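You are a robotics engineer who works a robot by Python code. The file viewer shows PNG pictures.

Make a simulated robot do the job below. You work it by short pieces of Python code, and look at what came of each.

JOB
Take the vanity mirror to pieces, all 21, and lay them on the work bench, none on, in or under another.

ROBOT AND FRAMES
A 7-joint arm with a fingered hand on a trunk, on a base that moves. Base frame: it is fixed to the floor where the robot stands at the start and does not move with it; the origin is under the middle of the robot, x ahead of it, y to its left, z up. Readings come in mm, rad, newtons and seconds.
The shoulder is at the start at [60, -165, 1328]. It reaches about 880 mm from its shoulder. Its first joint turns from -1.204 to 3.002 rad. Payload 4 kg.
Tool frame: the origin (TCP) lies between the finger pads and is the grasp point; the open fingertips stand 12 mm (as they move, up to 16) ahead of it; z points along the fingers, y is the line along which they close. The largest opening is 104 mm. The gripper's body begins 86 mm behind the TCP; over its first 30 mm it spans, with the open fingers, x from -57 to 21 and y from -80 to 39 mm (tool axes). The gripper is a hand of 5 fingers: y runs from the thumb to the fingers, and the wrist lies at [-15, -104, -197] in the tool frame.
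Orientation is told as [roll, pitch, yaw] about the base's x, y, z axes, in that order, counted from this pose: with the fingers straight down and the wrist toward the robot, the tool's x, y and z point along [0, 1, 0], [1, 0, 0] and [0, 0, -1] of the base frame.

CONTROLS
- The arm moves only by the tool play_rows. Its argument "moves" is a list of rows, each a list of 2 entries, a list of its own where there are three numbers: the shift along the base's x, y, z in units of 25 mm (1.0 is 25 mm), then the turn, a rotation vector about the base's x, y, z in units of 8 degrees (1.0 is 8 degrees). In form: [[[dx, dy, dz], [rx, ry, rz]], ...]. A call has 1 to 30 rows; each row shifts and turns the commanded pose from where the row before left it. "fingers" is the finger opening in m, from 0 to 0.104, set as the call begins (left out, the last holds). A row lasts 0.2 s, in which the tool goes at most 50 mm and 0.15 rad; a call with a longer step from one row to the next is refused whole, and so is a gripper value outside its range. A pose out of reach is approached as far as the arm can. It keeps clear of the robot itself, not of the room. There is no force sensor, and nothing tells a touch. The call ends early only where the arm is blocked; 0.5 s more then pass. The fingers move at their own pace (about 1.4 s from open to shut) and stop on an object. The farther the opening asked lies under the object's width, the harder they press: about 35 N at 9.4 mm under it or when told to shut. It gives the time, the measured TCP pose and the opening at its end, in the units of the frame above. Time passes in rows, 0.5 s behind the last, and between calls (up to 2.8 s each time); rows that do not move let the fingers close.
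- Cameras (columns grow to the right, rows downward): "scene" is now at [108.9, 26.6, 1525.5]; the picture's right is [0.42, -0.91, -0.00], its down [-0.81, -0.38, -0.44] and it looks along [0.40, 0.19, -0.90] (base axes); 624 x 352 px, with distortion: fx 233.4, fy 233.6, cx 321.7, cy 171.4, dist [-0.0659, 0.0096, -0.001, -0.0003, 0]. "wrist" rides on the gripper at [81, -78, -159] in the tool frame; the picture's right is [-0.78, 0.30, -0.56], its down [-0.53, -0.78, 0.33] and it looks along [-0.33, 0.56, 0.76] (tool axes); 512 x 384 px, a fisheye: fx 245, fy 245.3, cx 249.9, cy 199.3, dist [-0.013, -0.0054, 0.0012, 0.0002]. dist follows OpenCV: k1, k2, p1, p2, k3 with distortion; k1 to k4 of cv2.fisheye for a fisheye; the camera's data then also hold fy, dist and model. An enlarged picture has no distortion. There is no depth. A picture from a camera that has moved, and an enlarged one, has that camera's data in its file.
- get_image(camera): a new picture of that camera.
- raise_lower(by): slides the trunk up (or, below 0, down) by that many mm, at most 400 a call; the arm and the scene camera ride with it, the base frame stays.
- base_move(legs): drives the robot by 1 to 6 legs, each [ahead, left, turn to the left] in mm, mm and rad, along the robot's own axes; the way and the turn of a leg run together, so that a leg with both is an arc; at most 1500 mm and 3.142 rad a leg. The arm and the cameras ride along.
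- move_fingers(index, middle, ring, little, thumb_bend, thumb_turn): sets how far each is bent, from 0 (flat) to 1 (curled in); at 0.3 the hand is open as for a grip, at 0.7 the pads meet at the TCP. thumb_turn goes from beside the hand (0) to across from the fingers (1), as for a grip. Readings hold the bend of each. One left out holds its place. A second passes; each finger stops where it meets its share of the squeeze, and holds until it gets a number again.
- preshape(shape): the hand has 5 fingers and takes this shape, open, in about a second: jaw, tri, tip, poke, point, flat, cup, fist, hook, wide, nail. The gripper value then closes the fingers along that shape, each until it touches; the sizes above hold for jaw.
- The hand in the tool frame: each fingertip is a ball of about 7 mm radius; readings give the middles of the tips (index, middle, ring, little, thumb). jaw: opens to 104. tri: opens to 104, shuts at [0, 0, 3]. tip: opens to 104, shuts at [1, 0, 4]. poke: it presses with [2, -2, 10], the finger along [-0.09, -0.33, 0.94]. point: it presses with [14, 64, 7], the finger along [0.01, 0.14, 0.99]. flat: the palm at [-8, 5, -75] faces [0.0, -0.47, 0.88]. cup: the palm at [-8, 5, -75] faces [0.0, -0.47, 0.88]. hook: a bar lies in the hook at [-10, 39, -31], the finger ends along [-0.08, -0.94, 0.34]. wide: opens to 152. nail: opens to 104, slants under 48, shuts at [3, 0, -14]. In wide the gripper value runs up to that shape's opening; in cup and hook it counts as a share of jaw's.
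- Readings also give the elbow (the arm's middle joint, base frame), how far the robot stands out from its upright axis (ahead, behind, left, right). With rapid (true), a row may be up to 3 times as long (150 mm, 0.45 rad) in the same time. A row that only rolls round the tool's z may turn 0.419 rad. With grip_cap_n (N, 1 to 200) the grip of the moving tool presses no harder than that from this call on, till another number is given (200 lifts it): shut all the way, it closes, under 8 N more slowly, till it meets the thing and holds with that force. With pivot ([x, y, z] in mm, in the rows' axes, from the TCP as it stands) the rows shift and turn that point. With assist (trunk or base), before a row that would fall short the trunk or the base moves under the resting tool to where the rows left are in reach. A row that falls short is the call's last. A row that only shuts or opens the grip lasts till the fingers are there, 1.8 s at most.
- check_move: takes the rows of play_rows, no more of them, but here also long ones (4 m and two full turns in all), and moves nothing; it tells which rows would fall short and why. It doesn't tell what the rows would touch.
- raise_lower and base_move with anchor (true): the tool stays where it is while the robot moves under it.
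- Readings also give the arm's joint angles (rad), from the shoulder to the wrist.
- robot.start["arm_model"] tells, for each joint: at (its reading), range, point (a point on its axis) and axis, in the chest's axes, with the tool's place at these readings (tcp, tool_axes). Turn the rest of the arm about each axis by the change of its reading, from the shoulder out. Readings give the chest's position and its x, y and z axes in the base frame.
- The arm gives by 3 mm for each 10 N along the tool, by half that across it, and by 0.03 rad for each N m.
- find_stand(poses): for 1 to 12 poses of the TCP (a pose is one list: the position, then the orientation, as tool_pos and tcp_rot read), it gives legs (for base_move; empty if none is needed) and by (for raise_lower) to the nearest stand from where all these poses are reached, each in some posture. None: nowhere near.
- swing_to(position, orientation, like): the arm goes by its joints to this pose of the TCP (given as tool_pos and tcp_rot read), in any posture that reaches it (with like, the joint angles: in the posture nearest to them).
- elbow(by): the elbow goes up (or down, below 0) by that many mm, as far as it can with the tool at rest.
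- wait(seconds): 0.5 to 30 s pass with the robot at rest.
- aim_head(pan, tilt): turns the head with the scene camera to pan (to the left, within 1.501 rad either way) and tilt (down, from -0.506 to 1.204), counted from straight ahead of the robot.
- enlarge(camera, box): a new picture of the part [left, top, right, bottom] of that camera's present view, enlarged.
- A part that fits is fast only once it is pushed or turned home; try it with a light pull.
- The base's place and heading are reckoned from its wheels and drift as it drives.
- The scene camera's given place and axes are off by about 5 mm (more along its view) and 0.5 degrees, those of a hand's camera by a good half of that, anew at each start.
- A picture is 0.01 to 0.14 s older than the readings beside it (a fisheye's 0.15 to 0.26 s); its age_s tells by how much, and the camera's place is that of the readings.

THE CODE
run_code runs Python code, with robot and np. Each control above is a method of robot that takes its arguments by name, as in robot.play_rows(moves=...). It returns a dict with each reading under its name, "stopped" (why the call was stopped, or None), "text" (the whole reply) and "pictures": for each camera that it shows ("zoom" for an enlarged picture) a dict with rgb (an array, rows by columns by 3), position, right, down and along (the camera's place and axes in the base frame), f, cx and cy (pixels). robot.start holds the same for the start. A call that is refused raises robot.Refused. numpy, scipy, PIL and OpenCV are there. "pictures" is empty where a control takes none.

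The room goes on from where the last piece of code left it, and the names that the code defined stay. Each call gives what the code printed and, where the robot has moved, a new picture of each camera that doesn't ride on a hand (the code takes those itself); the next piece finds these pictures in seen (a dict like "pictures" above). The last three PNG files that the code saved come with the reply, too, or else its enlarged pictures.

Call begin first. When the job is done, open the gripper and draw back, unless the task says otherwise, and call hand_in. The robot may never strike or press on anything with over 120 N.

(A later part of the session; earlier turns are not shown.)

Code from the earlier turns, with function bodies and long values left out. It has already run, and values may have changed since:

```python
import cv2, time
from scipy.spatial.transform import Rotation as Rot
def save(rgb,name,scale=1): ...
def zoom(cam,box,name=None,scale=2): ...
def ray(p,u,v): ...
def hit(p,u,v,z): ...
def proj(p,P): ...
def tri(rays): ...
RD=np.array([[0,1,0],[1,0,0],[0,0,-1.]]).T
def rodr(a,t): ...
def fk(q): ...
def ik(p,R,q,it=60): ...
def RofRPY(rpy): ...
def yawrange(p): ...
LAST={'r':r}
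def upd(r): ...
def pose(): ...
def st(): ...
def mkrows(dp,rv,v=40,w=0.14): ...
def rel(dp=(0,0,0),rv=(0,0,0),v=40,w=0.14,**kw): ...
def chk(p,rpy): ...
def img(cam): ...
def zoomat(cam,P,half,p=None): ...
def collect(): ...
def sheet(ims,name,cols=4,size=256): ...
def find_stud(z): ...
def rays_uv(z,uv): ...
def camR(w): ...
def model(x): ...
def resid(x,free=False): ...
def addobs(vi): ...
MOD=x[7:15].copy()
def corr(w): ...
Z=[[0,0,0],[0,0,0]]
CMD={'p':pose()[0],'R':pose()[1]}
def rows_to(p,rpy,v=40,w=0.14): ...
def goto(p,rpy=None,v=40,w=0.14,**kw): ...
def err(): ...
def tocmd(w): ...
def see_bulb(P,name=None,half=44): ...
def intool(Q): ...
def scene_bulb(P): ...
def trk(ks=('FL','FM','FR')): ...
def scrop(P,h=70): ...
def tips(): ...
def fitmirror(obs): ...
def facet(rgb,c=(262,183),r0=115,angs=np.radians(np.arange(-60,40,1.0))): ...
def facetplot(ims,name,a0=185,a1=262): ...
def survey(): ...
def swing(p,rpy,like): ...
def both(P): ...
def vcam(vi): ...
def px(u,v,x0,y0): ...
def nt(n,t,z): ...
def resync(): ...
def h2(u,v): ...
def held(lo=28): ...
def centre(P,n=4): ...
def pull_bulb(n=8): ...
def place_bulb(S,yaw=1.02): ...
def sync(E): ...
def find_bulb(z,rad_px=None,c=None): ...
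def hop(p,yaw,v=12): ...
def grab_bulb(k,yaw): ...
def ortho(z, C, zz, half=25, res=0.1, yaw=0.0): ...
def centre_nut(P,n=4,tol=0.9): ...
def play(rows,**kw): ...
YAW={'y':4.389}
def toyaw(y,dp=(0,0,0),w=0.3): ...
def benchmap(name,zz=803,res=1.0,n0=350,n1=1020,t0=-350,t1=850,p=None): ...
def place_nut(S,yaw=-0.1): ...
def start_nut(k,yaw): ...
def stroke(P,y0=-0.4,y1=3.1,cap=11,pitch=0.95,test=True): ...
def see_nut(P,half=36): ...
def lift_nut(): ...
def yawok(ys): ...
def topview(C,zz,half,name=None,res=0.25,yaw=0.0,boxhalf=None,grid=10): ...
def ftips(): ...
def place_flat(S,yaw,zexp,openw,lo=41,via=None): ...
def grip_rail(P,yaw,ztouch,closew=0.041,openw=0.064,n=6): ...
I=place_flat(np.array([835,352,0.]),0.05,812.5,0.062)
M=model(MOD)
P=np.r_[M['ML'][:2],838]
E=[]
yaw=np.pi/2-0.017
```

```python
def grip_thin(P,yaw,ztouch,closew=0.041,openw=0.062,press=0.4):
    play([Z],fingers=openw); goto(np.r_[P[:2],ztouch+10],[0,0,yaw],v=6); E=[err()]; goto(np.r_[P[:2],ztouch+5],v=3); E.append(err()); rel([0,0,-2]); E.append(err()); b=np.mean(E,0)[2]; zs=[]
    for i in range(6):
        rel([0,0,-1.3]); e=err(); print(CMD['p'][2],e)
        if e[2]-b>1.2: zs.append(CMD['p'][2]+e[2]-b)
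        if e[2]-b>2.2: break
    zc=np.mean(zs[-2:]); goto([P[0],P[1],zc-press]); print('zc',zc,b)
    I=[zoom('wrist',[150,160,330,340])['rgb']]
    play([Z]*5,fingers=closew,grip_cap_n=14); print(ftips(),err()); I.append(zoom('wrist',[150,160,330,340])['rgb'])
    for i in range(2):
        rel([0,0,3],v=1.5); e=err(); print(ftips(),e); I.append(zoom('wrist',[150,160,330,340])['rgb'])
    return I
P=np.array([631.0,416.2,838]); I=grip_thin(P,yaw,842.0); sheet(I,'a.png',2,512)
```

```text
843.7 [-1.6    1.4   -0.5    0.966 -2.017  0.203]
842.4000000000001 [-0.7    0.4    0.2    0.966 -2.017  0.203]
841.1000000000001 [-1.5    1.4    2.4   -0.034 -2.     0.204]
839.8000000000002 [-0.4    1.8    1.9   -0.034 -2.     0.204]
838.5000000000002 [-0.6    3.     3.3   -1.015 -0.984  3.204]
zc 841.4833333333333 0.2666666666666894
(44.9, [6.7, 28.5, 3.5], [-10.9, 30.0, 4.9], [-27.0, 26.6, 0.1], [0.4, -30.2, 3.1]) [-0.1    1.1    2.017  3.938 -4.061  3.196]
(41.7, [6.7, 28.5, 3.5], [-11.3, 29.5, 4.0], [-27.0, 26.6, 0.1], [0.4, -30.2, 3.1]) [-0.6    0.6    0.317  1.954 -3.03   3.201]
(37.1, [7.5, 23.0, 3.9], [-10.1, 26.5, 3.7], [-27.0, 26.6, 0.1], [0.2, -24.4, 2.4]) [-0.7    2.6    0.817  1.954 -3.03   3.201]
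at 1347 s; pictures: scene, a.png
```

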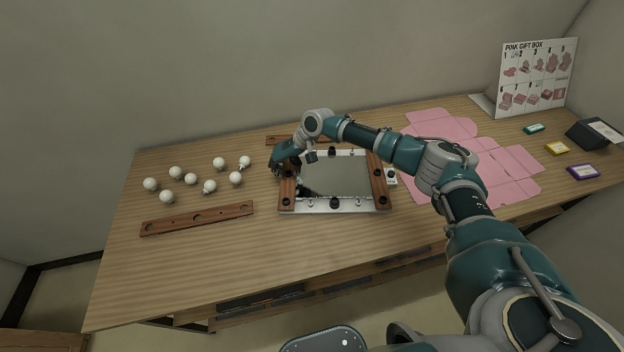

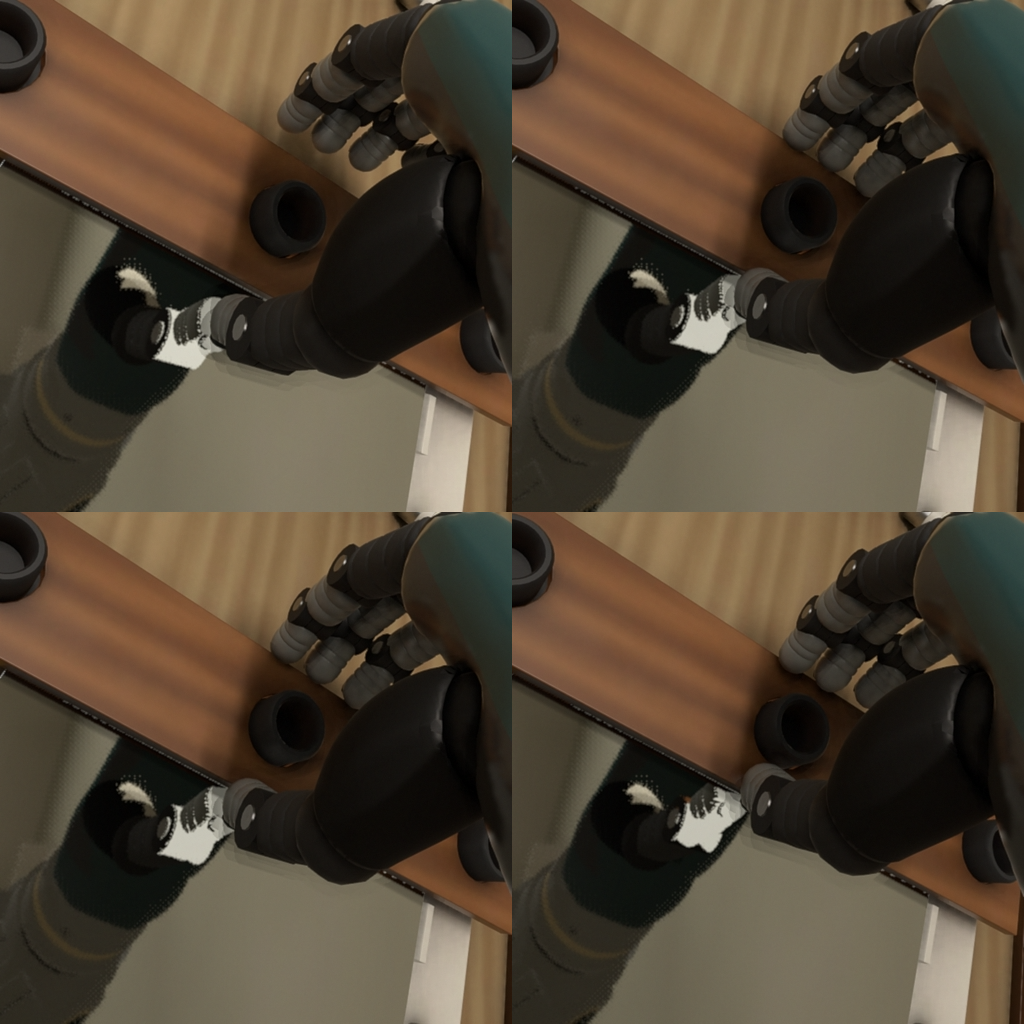

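```python
play([Z],fingers=0.06); rel([0,0,60],v=20); goto([520,400,1000],[0,0,1.57])
s=img('scene'); cam=s['position']; T=np.array([470,380,1130.])
d=(cam-T)/np.linalg.norm(cam-T)  # tool x toward the camera
yv=np.array([0,1.,0]); yv-=d*(yv@d); yv/=np.linalg.norm(yv); Rs=np.c_[d,yv,np.cross(d,yv)]; print(Rs, Rot.from_matrix(Rs@RD.T).as_euler('xyz'))
print(chk(T,Rs)); st()
```

```text
[[-0.695 -0.108 -0.711]
 [-0.153  0.988  0.   ]
 [ 0.703  0.109 -0.703]] [ 0.785 -0.109  1.679]
every row is in reach
fingertips at the last pose, as now bent (base frame): [[459.0, 417.0, 1135.0], [471.0, 419.0, 1123.0], [484.0, 423.0, 1114.0], [504.0, 426.0, 1112.0], [472.0, 344.0, 1123.0]]
t 1350.1 pos [518.2, 400.3, 999.9] rot [0.004, 0.003, 1.572] open 59.3 q [1.297, 0.784, -1.29, 1.894, 1.59, -1.094, -0.293] elb [429.1, -1.8, 1155.1] chest [43.1, 304.6, 1221.5]
at 1350 s; pictures: scene
```

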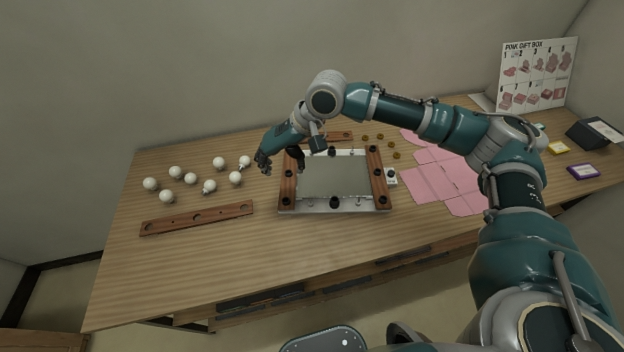

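```python
goto(T,Rs); print(err())
def sideview(half=70,res=0.2,c=(0,0,-25)):
    p,R=pose(); z=zoomat('scene',p+R@np.array(c,float),52); n=int(2*half/res); g=(np.arange(n)-n/2+0.5)*res; U,V=np.meshgrid(g,g)
    X=p+(R@np.stack([np.zeros(U.size),c[1]-U.ravel(),c[2]+V.ravel()])).T; uv=proj(z,X).astype(np.float32)
    o=cv2.remap(z['rgb'],uv[:,0].reshape(n,n),uv[:,1].reshape(n,n),cv2.INTER_CUBIC); o=np.clip(o.astype(np.float32)*1.5,0,255).astype(np.uint8)
    for zz in range(-80,41,10): v=int(n/2+(zz-c[2])/res); cv2.line(o,(0,v),(12,v),(0,255,255),1); cv2.putText(o,str(zz),(14,v+4),0,0.4,(0,255,255),1)
    for yy in range(-60,61,10): u=int(n/2-(yy-c[1])/res); cv2.line(o,(u,n-12),(u,n),(0,255,255),1); cv2.putText(o,str(yy),(u-8,n-14),0,0.4,(0,255,255),1)
    for f in (LAST['r']['fingertips'][0],LAST['r']['fingertips'][4]): cv2.circle(o,(int(n/2-(f[1]-c[1])/res),int(n/2+(f[2]-c[2])/res)),int(7/res),(255,0,0),1)
    return o
I=[]
for f in (0.05,0.006):
    play([Z]*2,fingers=f); print(ftips()); I.append(sideview())
upd(robot.preshape(shape='nail'))
for f in (0.060,0.054,0.048,0.040):
    play([Z]*2,fingers=f); print(f,tips()); I.append(sideview())
sheet(I,'a.png',3,600)
```

```text
[-0.3    1.6   -0.1   -2.418  1.477  5.768]
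(50.1, [5.2, 31.0, 4.4], [-11.1, 33.0, 4.7], [-26.8, 32.4, 1.2], [-0.3, -33.0, 2.9])
(5.3, [5.9, 10.3, 3.2], [-11.2, 9.6, 6.2], [-27.2, 9.9, -0.6], [0.2, -11.4, 2.9])
0.06 (60.4, [-0.4, 36.8, -4.8], [-9.7, -4.1, -47.1], [-0.3, -38.6, -6.6])
0.054 (54.0, [-0.3, 32.1, -8.8], [-8.5, -4.8, -48.9], [0.2, -32.9, -9.8])
0.048 (48.7, [0.6, 30.7, -12.1], [-8.6, -3.7, -46.9], [1.3, -31.2, -14.1])
0.04 (37.0, [1.6, 24.7, -13.3], [-8.2, -4.4, -48.1], [1.1, -26.2, -15.4])
at 1360 s; pictures: scene, a.png
```

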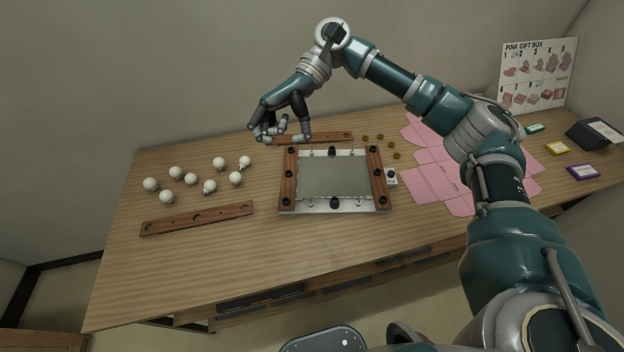

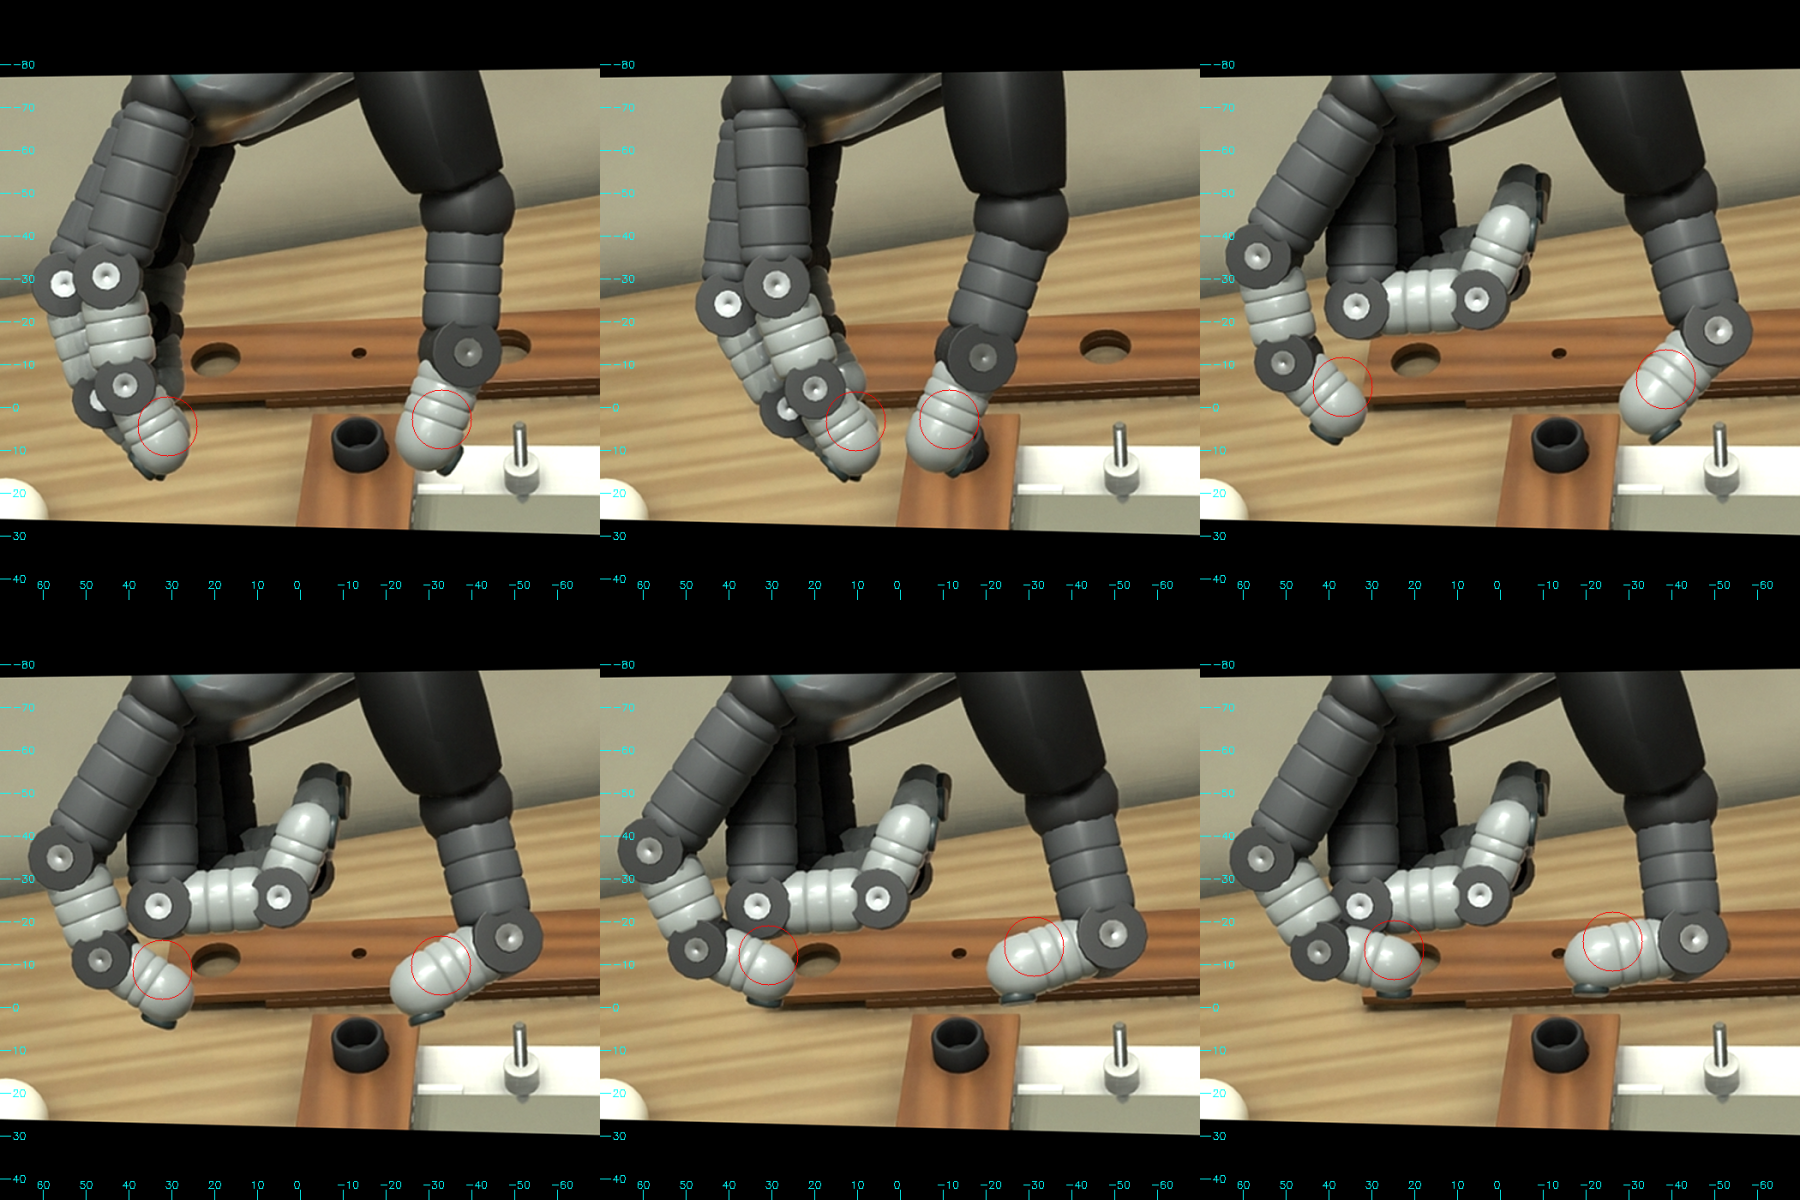

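```python
upd(robot.preshape(shape='tri')); yaw=np.pi/2-0.017
goto([520,410,980],[0,0,yaw],fingers=0.066); P=np.array([530.0,418.0,837.3]); E=[err()]
goto(P+[0,0,60]); E.append(err()); goto(P+[0,0,30]); E.append(err()); sync(E); goto(P+[0,0,30],[0,0,yaw]); YAW['y']=yaw
topview(P,837.3,80,'a.png',0.18,yaw); print(err()); st()
```

```text
[ 1.2    0.9    1.3   -2.094 -4.961 -3.791]
t 1365.6 pos [531.2, 418.9, 868.6] rot [-0.005, 0.002, 1.55] open 65.5 q [1.091, 0.698, -1.4, 1.728, 1.41, -0.874, -0.387] elb [421.8, 18.3, 1103.0] chest [43.0, 302.9, 1224.9]
at 1366 s; pictures: scene, a.png
```

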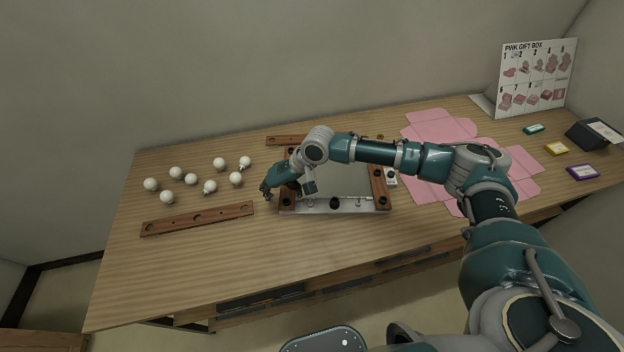

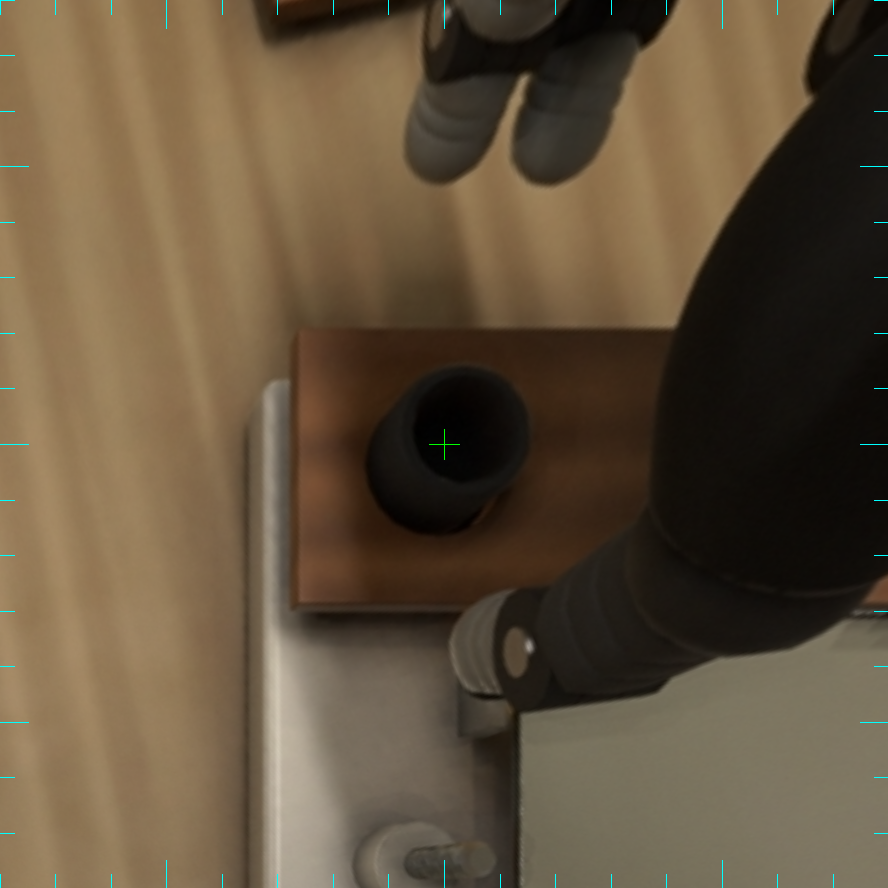

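```python
P=np.array([529.0,414.3,837.3]); play([Z],fingers=0.062); goto(P+[0,0,10],v=6); e0=err(); goto(P+[0,0,3],v=3); print(err()); goto(P+[0,0,-0.5],v=2); print(err(),e0)
WB=[150,130,370,350]
def railpic(): return np.vstack([zoom('scene',[262,130,366,220])['rgb']])
I=[zoom('wrist',WB)['rgb']]
play([Z]*6,fingers=0.038,grip_cap_n=26); print(tips(),err()); I.append(zoom('wrist',WB)['rgb'])
for i in range(4):
    rel([0,0,3],v=1.5); print(tips(),err()); I.append(zoom('wrist',WB)['rgb'])
    if tips()[0]<39 or err()[2]<-4: break
sheet(I,'a.png',3,450); zoom('scene',[250,135,380,220],'b.png');
```

```text
[ 0.2    0.3    1.6   -2.075 -3.961 -3.792]
[-0.2    1.5    0.8   -2.075 -3.961 -3.792] [ 1.8    0.9    1.8   -2.075 -3.961 -3.792]
(43.7, [9.1, 29.0, 4.3], [-9.1, 29.3, 3.8], [0.4, -29.5, 3.0]) [-0.2    1.7    0.9   -2.075 -3.961 -3.792]
(42.9, [8.3, 29.7, 4.7], [-7.7, 30.2, 3.6], [0.4, -29.5, 3.0]) [ 0.4    1.7    1.5   -2.075 -3.961 -3.792]
(42.6, [8.8, 30.2, 4.0], [-7.7, 30.2, 3.6], [0.4, -29.5, 3.0]) [ 0.3    2.2    1.4   -2.075 -3.961 -3.792]
(42.6, [8.8, 30.2, 4.0], [-7.7, 30.2, 3.6], [0.4, -29.5, 3.0]) [ 1.2    2.2    2.1   -2.075 -3.961 -3.792]
(42.7, [8.8, 30.2, 4.0], [-9.3, 29.8, 3.8], [0.4, -29.5, 3.0]) [ 0.4    2.3    2.3   -2.075 -3.961 -3.792]
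at 1374 s; pictures: scene, a.png, b.png
```

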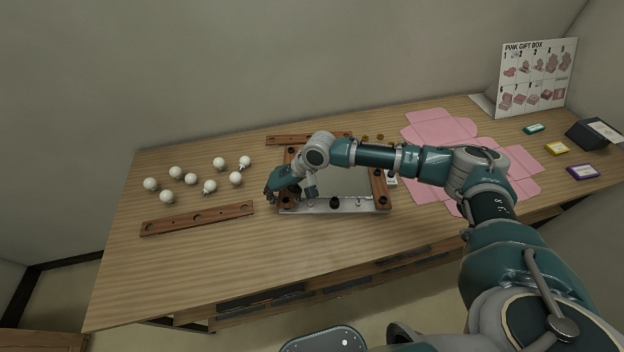

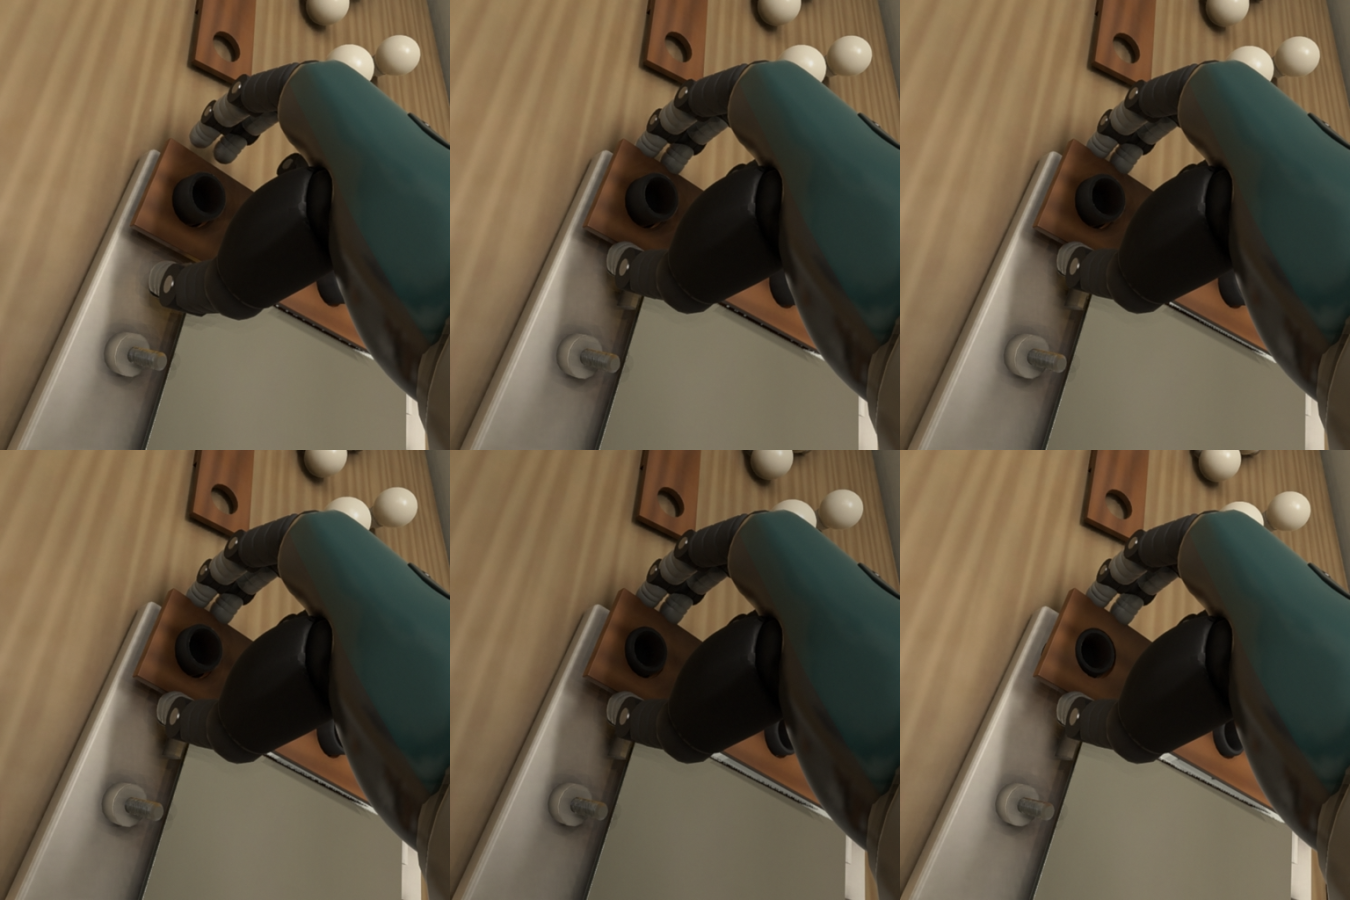

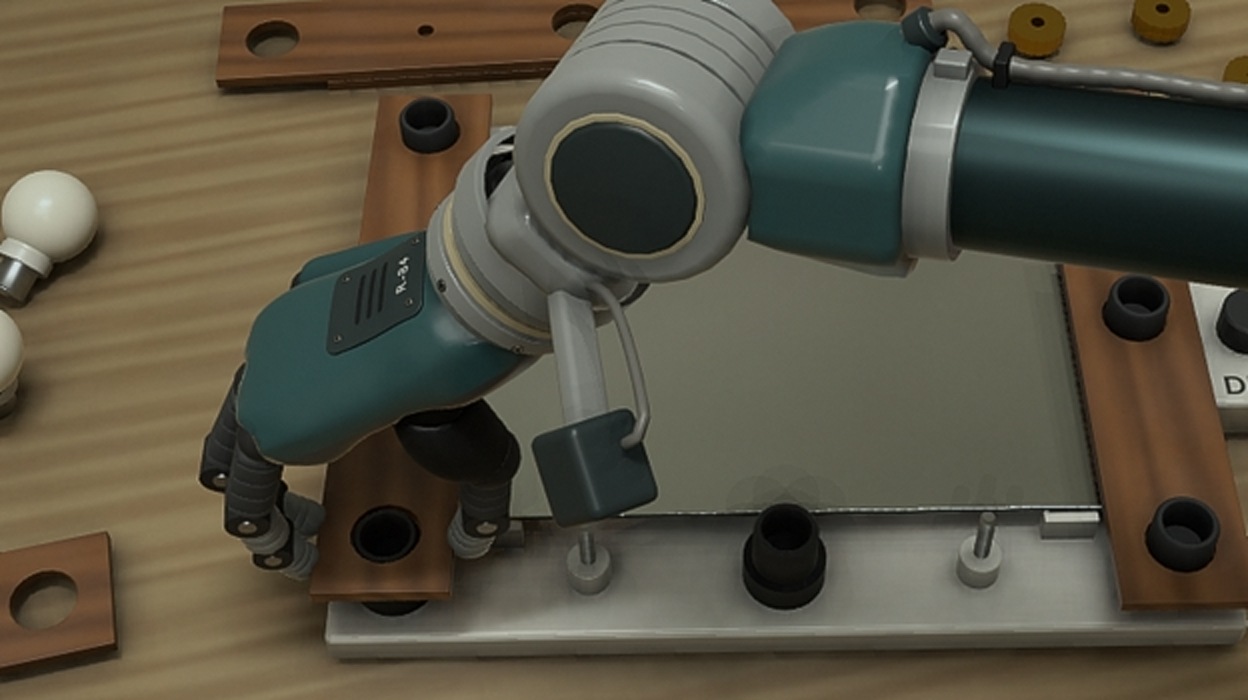

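```python
def fpic(): return np.hstack([scrop([738,412,845],60),cv2.resize(zoom('wrist',WB)['rgb'],(512,512))])
I=[fpic()]
for i in range(3):
    rel([0,0,1],rv=[0,-0.04,0],w=0.02); print(tips(),err()); I.append(fpic())
sheet(I,'a.png',2,800)
```

```text
(42.7, [8.8, 30.2, 4.0], [-9.3, 29.8, 3.8], [0.4, -29.5, 3.0]) [-0.7    2.2    2.    -0.643  2.006 -2.809]
(42.8, [8.8, 30.2, 4.0], [-9.3, 29.8, 3.8], [0.4, -29.5, 3.0]) [ 0.     1.7    1.3    2.641 -0.057 -0.851]
(42.8, [8.8, 30.2, 4.0], [-9.3, 29.8, 3.8], [0.4, -29.5, 3.0]) [2.    1.    1.    1.981 0.951 1.084]
at 1377 s; pictures: scene, a.png
```

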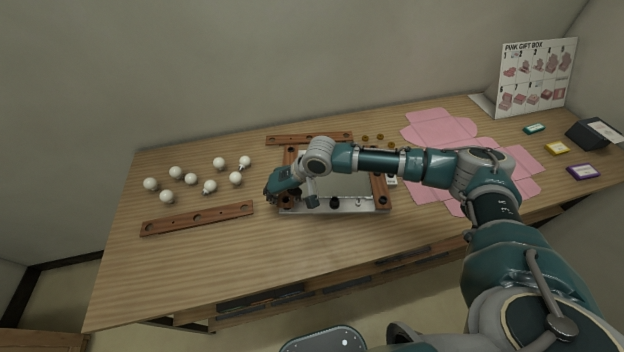

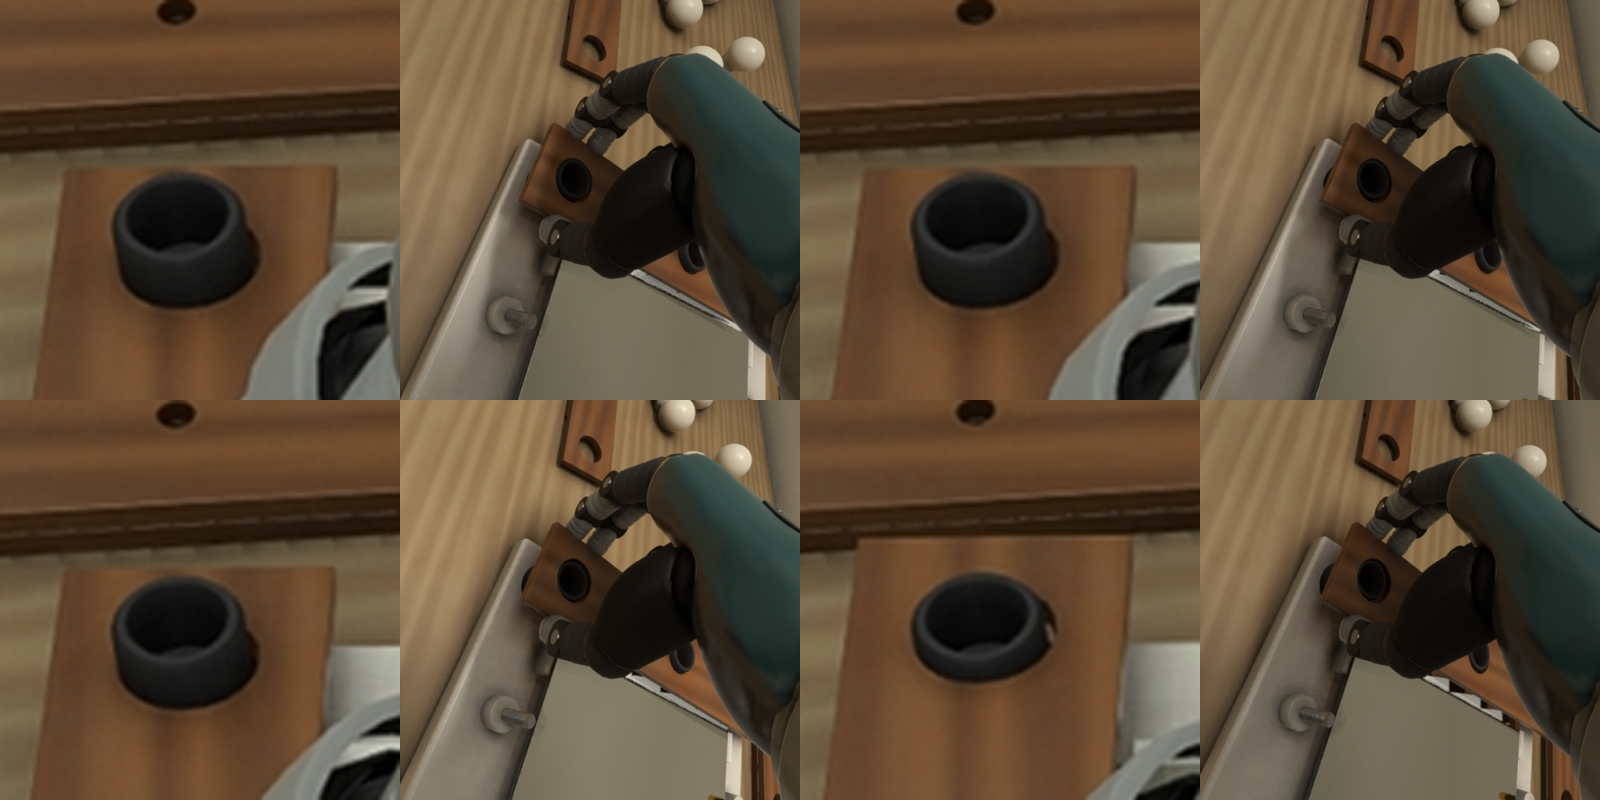

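```python
I=[]
rel([0,0,1],rv=[0,-0.035,0],w=0.02); print(tips(),err()); I.append(fpic())
for i in range(3):
    rel([0,0,6],v=2); print(tips(),err()); I.append(fpic())
    if err()[2]<-3: break
sheet(I,'a.png',2,800); zoom('scene',[250,125,380,220],'b.png');
```

```text
(42.8, [8.8, 30.2, 4.0], [-9.3, 29.8, 3.8], [0.4, -29.5, 3.0]) [-0.1    1.8    2.1    3.407  1.923  1.008]
(42.8, [8.8, 30.2, 4.0], [-9.3, 29.8, 3.8], [0.4, -29.5, 3.0]) [0.7   1.5   2.1   3.408 1.921 0.008]
(42.8, [8.8, 30.2, 4.0], [-9.3, 29.8, 3.8], [0.4, -29.5, 3.0]) [0.8   1.3   3.    3.407 1.923 1.008]
(42.3, [8.8, 30.2, 4.0], [-8.5, 29.4, 3.7], [-0.3, -29.9, 3.3]) [1.2   1.6   2.4   3.408 1.921 0.008]
at 1380 s; pictures: scene, a.png, b.png
```

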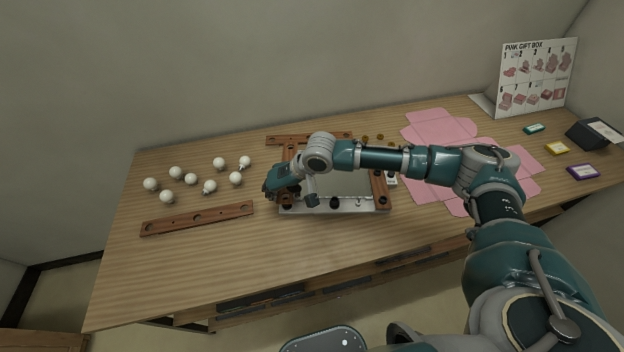

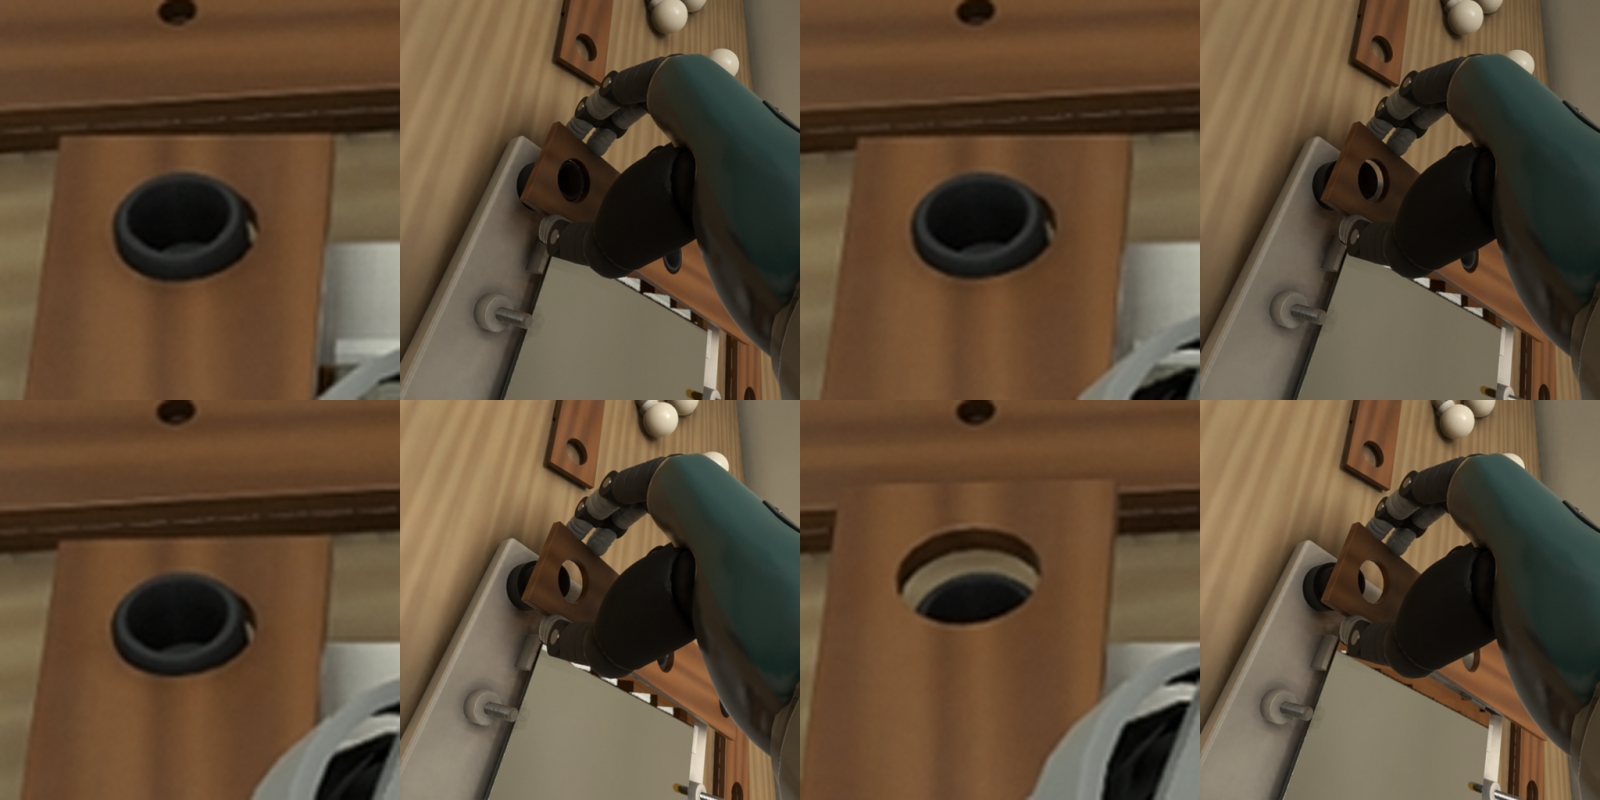

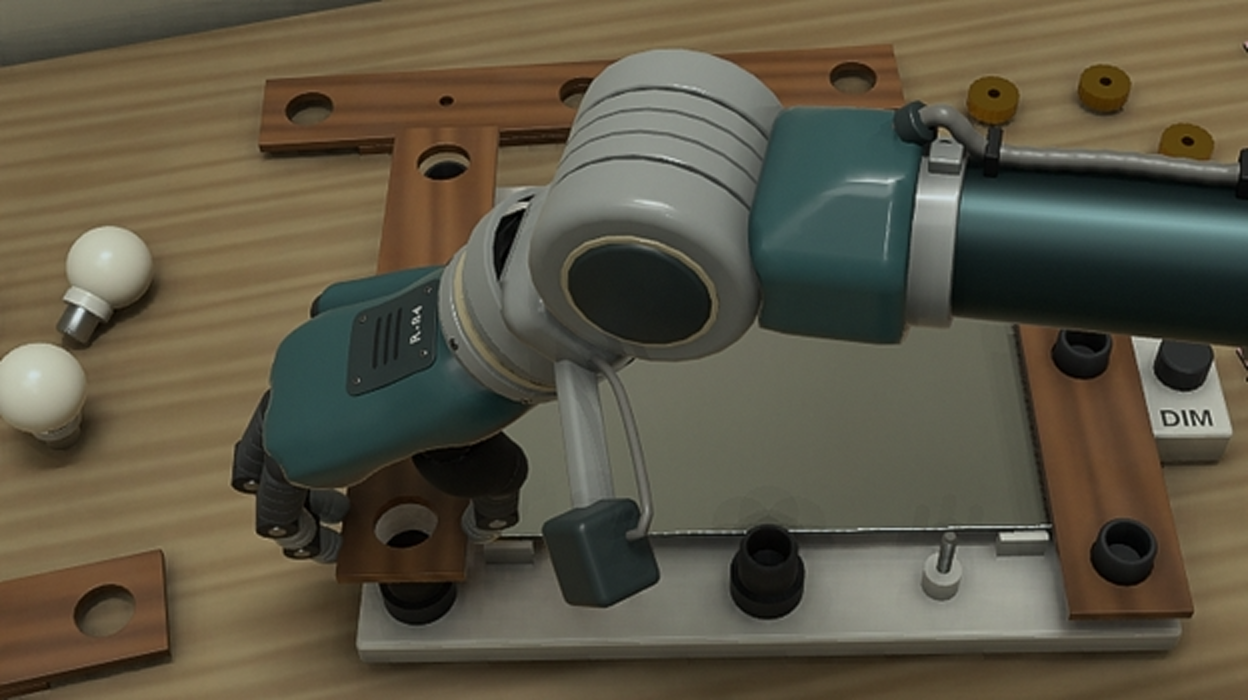

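```python
rel([0,0,25],v=4); print(tips(),CMD['p']); I=[zoom('wrist',WB)['rgb']]
def swing_rail(p,dyaw,n=3):
    p0=CMD['p'].copy()
    for i in range(n):
        rel((np.array(p)-p0)/n,rv=[0,0,dyaw/n],v=10,w=0.06); I.append(zoom('wrist',WB)['rgb']); print(tips()); assert tips()[0]>39
swing_rail([450,335,898],-(np.pi/2-0.017)-0.017); print(LAST['r']['tcp_rot'],LAST['r']['elbow'])
sheet(I,'a.png',4,400); zoom('scene',[255,165,405,260],'b.png');
```

```text
(42.3, [8.8, 30.2, 4.0], [-8.5, 29.4, 3.7], [-0.3, -29.9, 3.3]) [529.  414.3 895.8]
(42.7, [8.8, 30.2, 4.0], [-8.5, 29.4, 3.7], [-0.3, -29.9, 3.3])
(42.7, [8.8, 30.2, 4.0], [-8.5, 29.4, 3.7], [-0.3, -29.9, 3.3])
(42.3, [8.8, 30.2, 4.0], [-8.9, 28.2, 2.3], [-0.4, -29.4, 3.0])
[-0.16, -0.002, -0.015] [401.4, 46.3, 1044.6]
at 1389 s; pictures: scene, a.png, b.png
```

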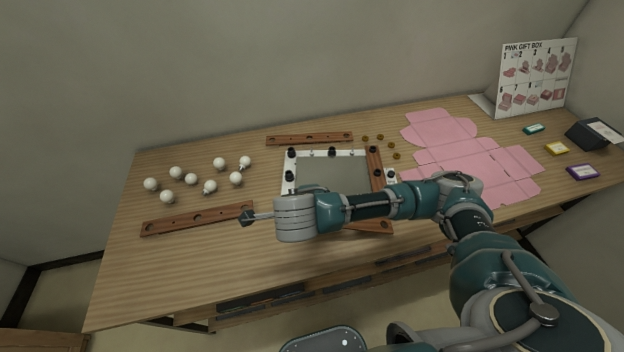

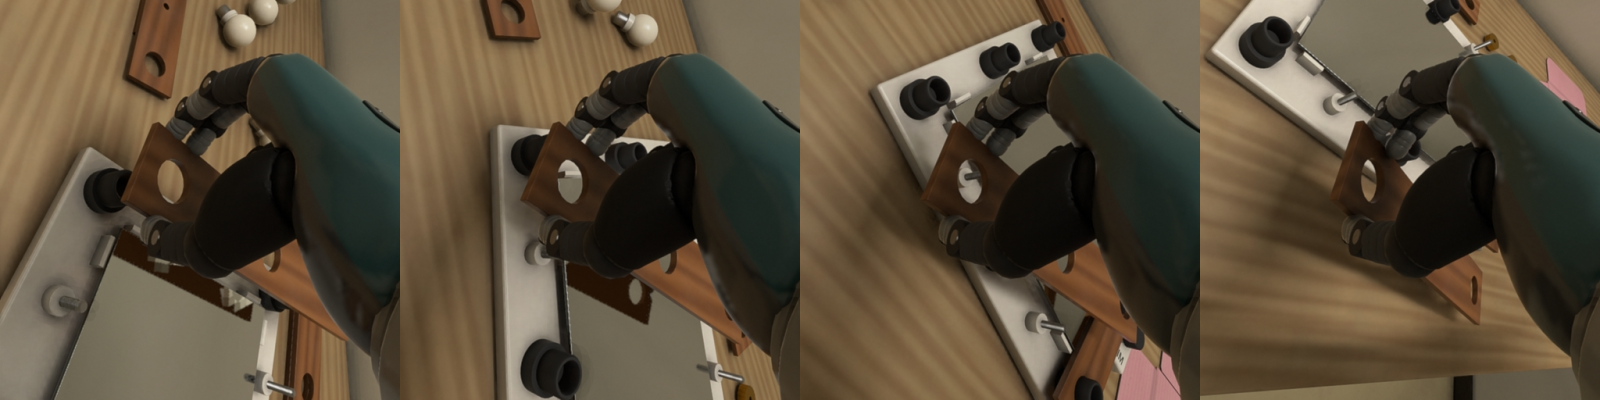

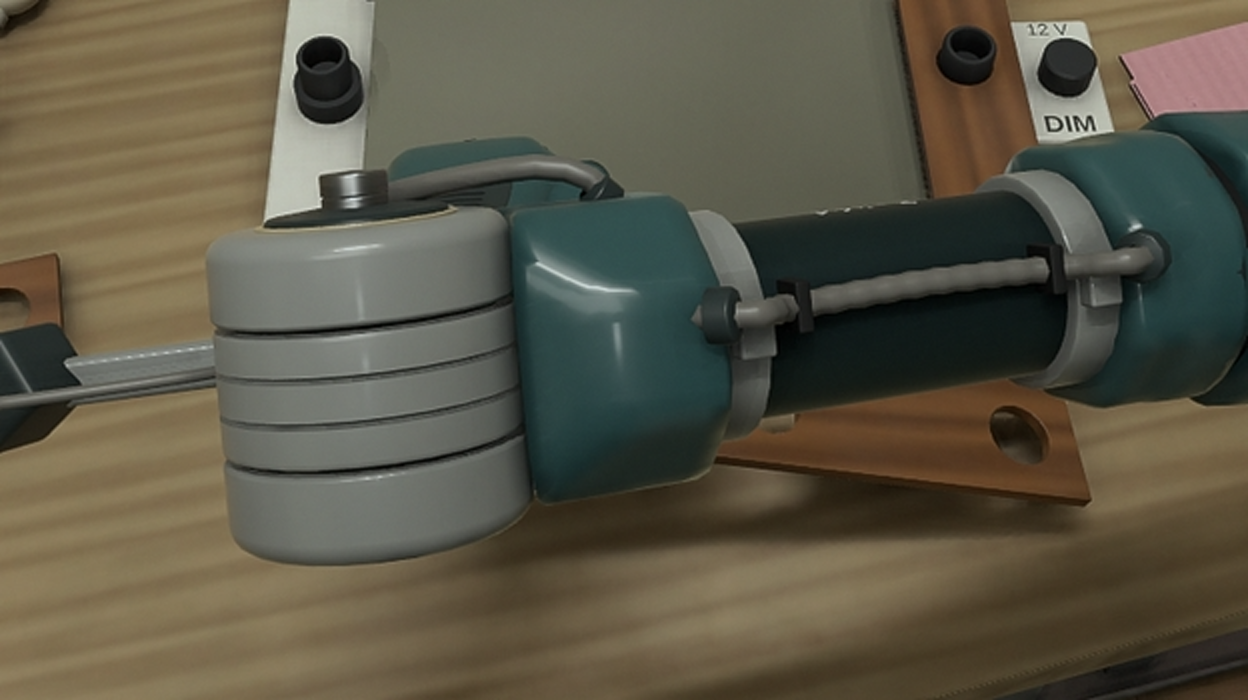

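```python
I=[]; E=[err()]
rel([0,0,-40],rv=[0.08,0,0],v=10); print(tips()); I.append(zoom('wrist',WB)['rgb']); E.append(err())
rel([0,0,-36],rv=[0.075,0,0],v=6); print(tips(),LAST['r']['tcp_rot']); I.append(zoom('wrist',WB)['rgb']); E.append(err()); b=np.mean(E,0)[2]; print(b)
for i in range(12):
    rel([0,0,-1.5]); e=err()
    if e[2]-b>2.0 and CMD['p'][2]+b<815: break
print(CMD['p'],e,tips()); I.append(zoom('wrist',WB)['rgb']); rel([0,0,2]); play([Z]*3,grip_cap_n=2); play([Z]*3,fingers=0.060); rel([0,0,30],v=6); I.append(zoom('wrist',WB)['rgb'])
sheet(I,'a.png',4,400)
rel([0,0,80]); YAW['y']=-0.017; goto(CMD['p'],[0,0,-0.017])
P=np.array([525.0,128.0,837.3])
for y in (1.554,-1.587): print(y,chk(P,[0,0,y]).split('\n')[0])
```

```text
(41.2, [9.4, 31.0, 4.6], [-8.9, 28.2, 2.3], [0.2, -29.4, 3.0])
(37.9, [9.5, 26.4, 3.7], [-8.6, 25.8, 4.7], [0.1, -27.2, 2.6]) [-0.001, 0.002, -0.015]
2.600000000001463
[450. 335. 810.] [ 2.2    3.5    5.9    4.887 -7.079  2.017] (38.2, [9.4, 26.2, 4.3], [-8.2, 25.8, 3.5], [0.1, -27.2, 2.6])
1.554 every row is in reach
-1.587 every row is in reach
at 1402 s; pictures: scene, a.png
```

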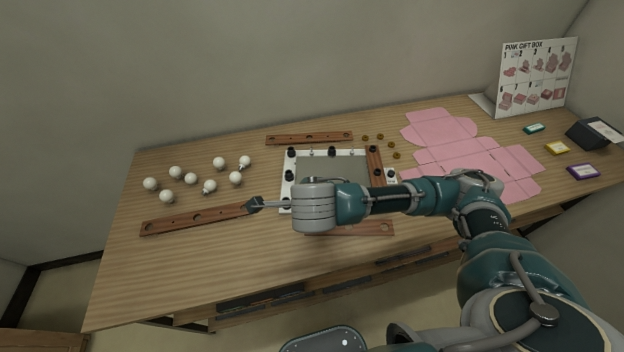

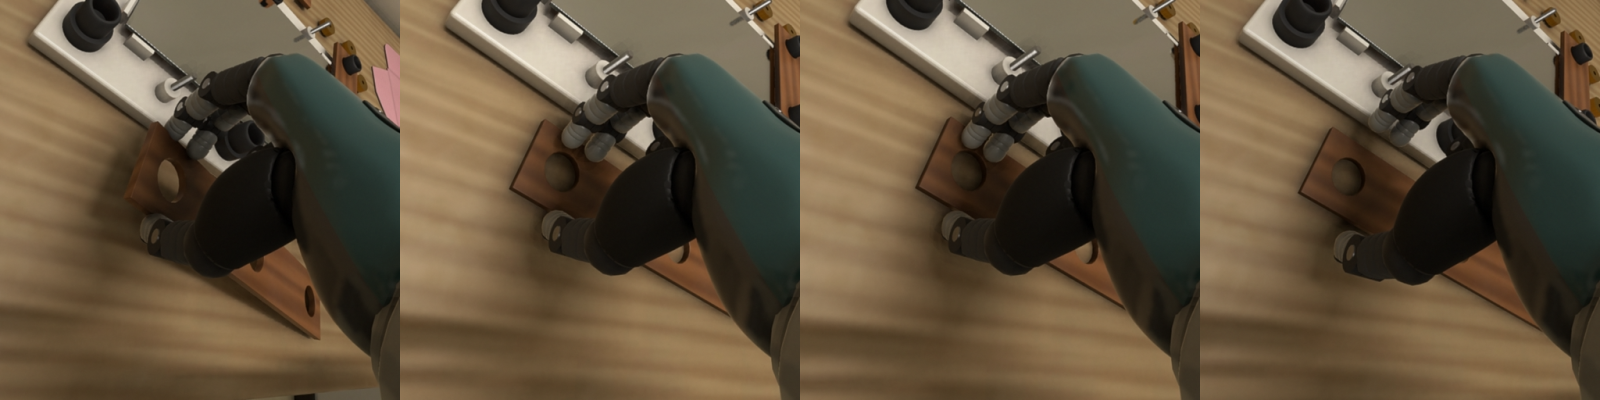

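```python
yaw=-np.pi/2-0.017; P=np.array([524.0,127.0,837.3])
goto([500,200,940],[0,0,-0.8],fingers=0.066); E=[err()]
goto(P+[0,0,60],[0,0,yaw]); E.append(err()); goto(P+[0,0,30]); E.append(err()); sync(E); goto(P+[0,0,30],[0,0,yaw]); YAW['y']=yaw
topview(P,837.3,80,'a.png',0.18,yaw); print(err()); st(); save(zoom('wrist',[60,60,360,360])['rgb'],'b.png',1.5)
```

```text
[ 1.    -1.    -0.2    1.016  0.984  1.797]
t 1406.5 pos [525.0, 126.0, 867.1] rot [-0.001, 0.001, -1.586] open 64.7 q [1.199, 0.962, -1.597, 1.927, 1.047, -1.955, 2.817] elb [390.9, -51.5, 1149.9] chest [44.2, 302.6, 1222.4]
at 1407 s; pictures: scene, a.png, b.png
```

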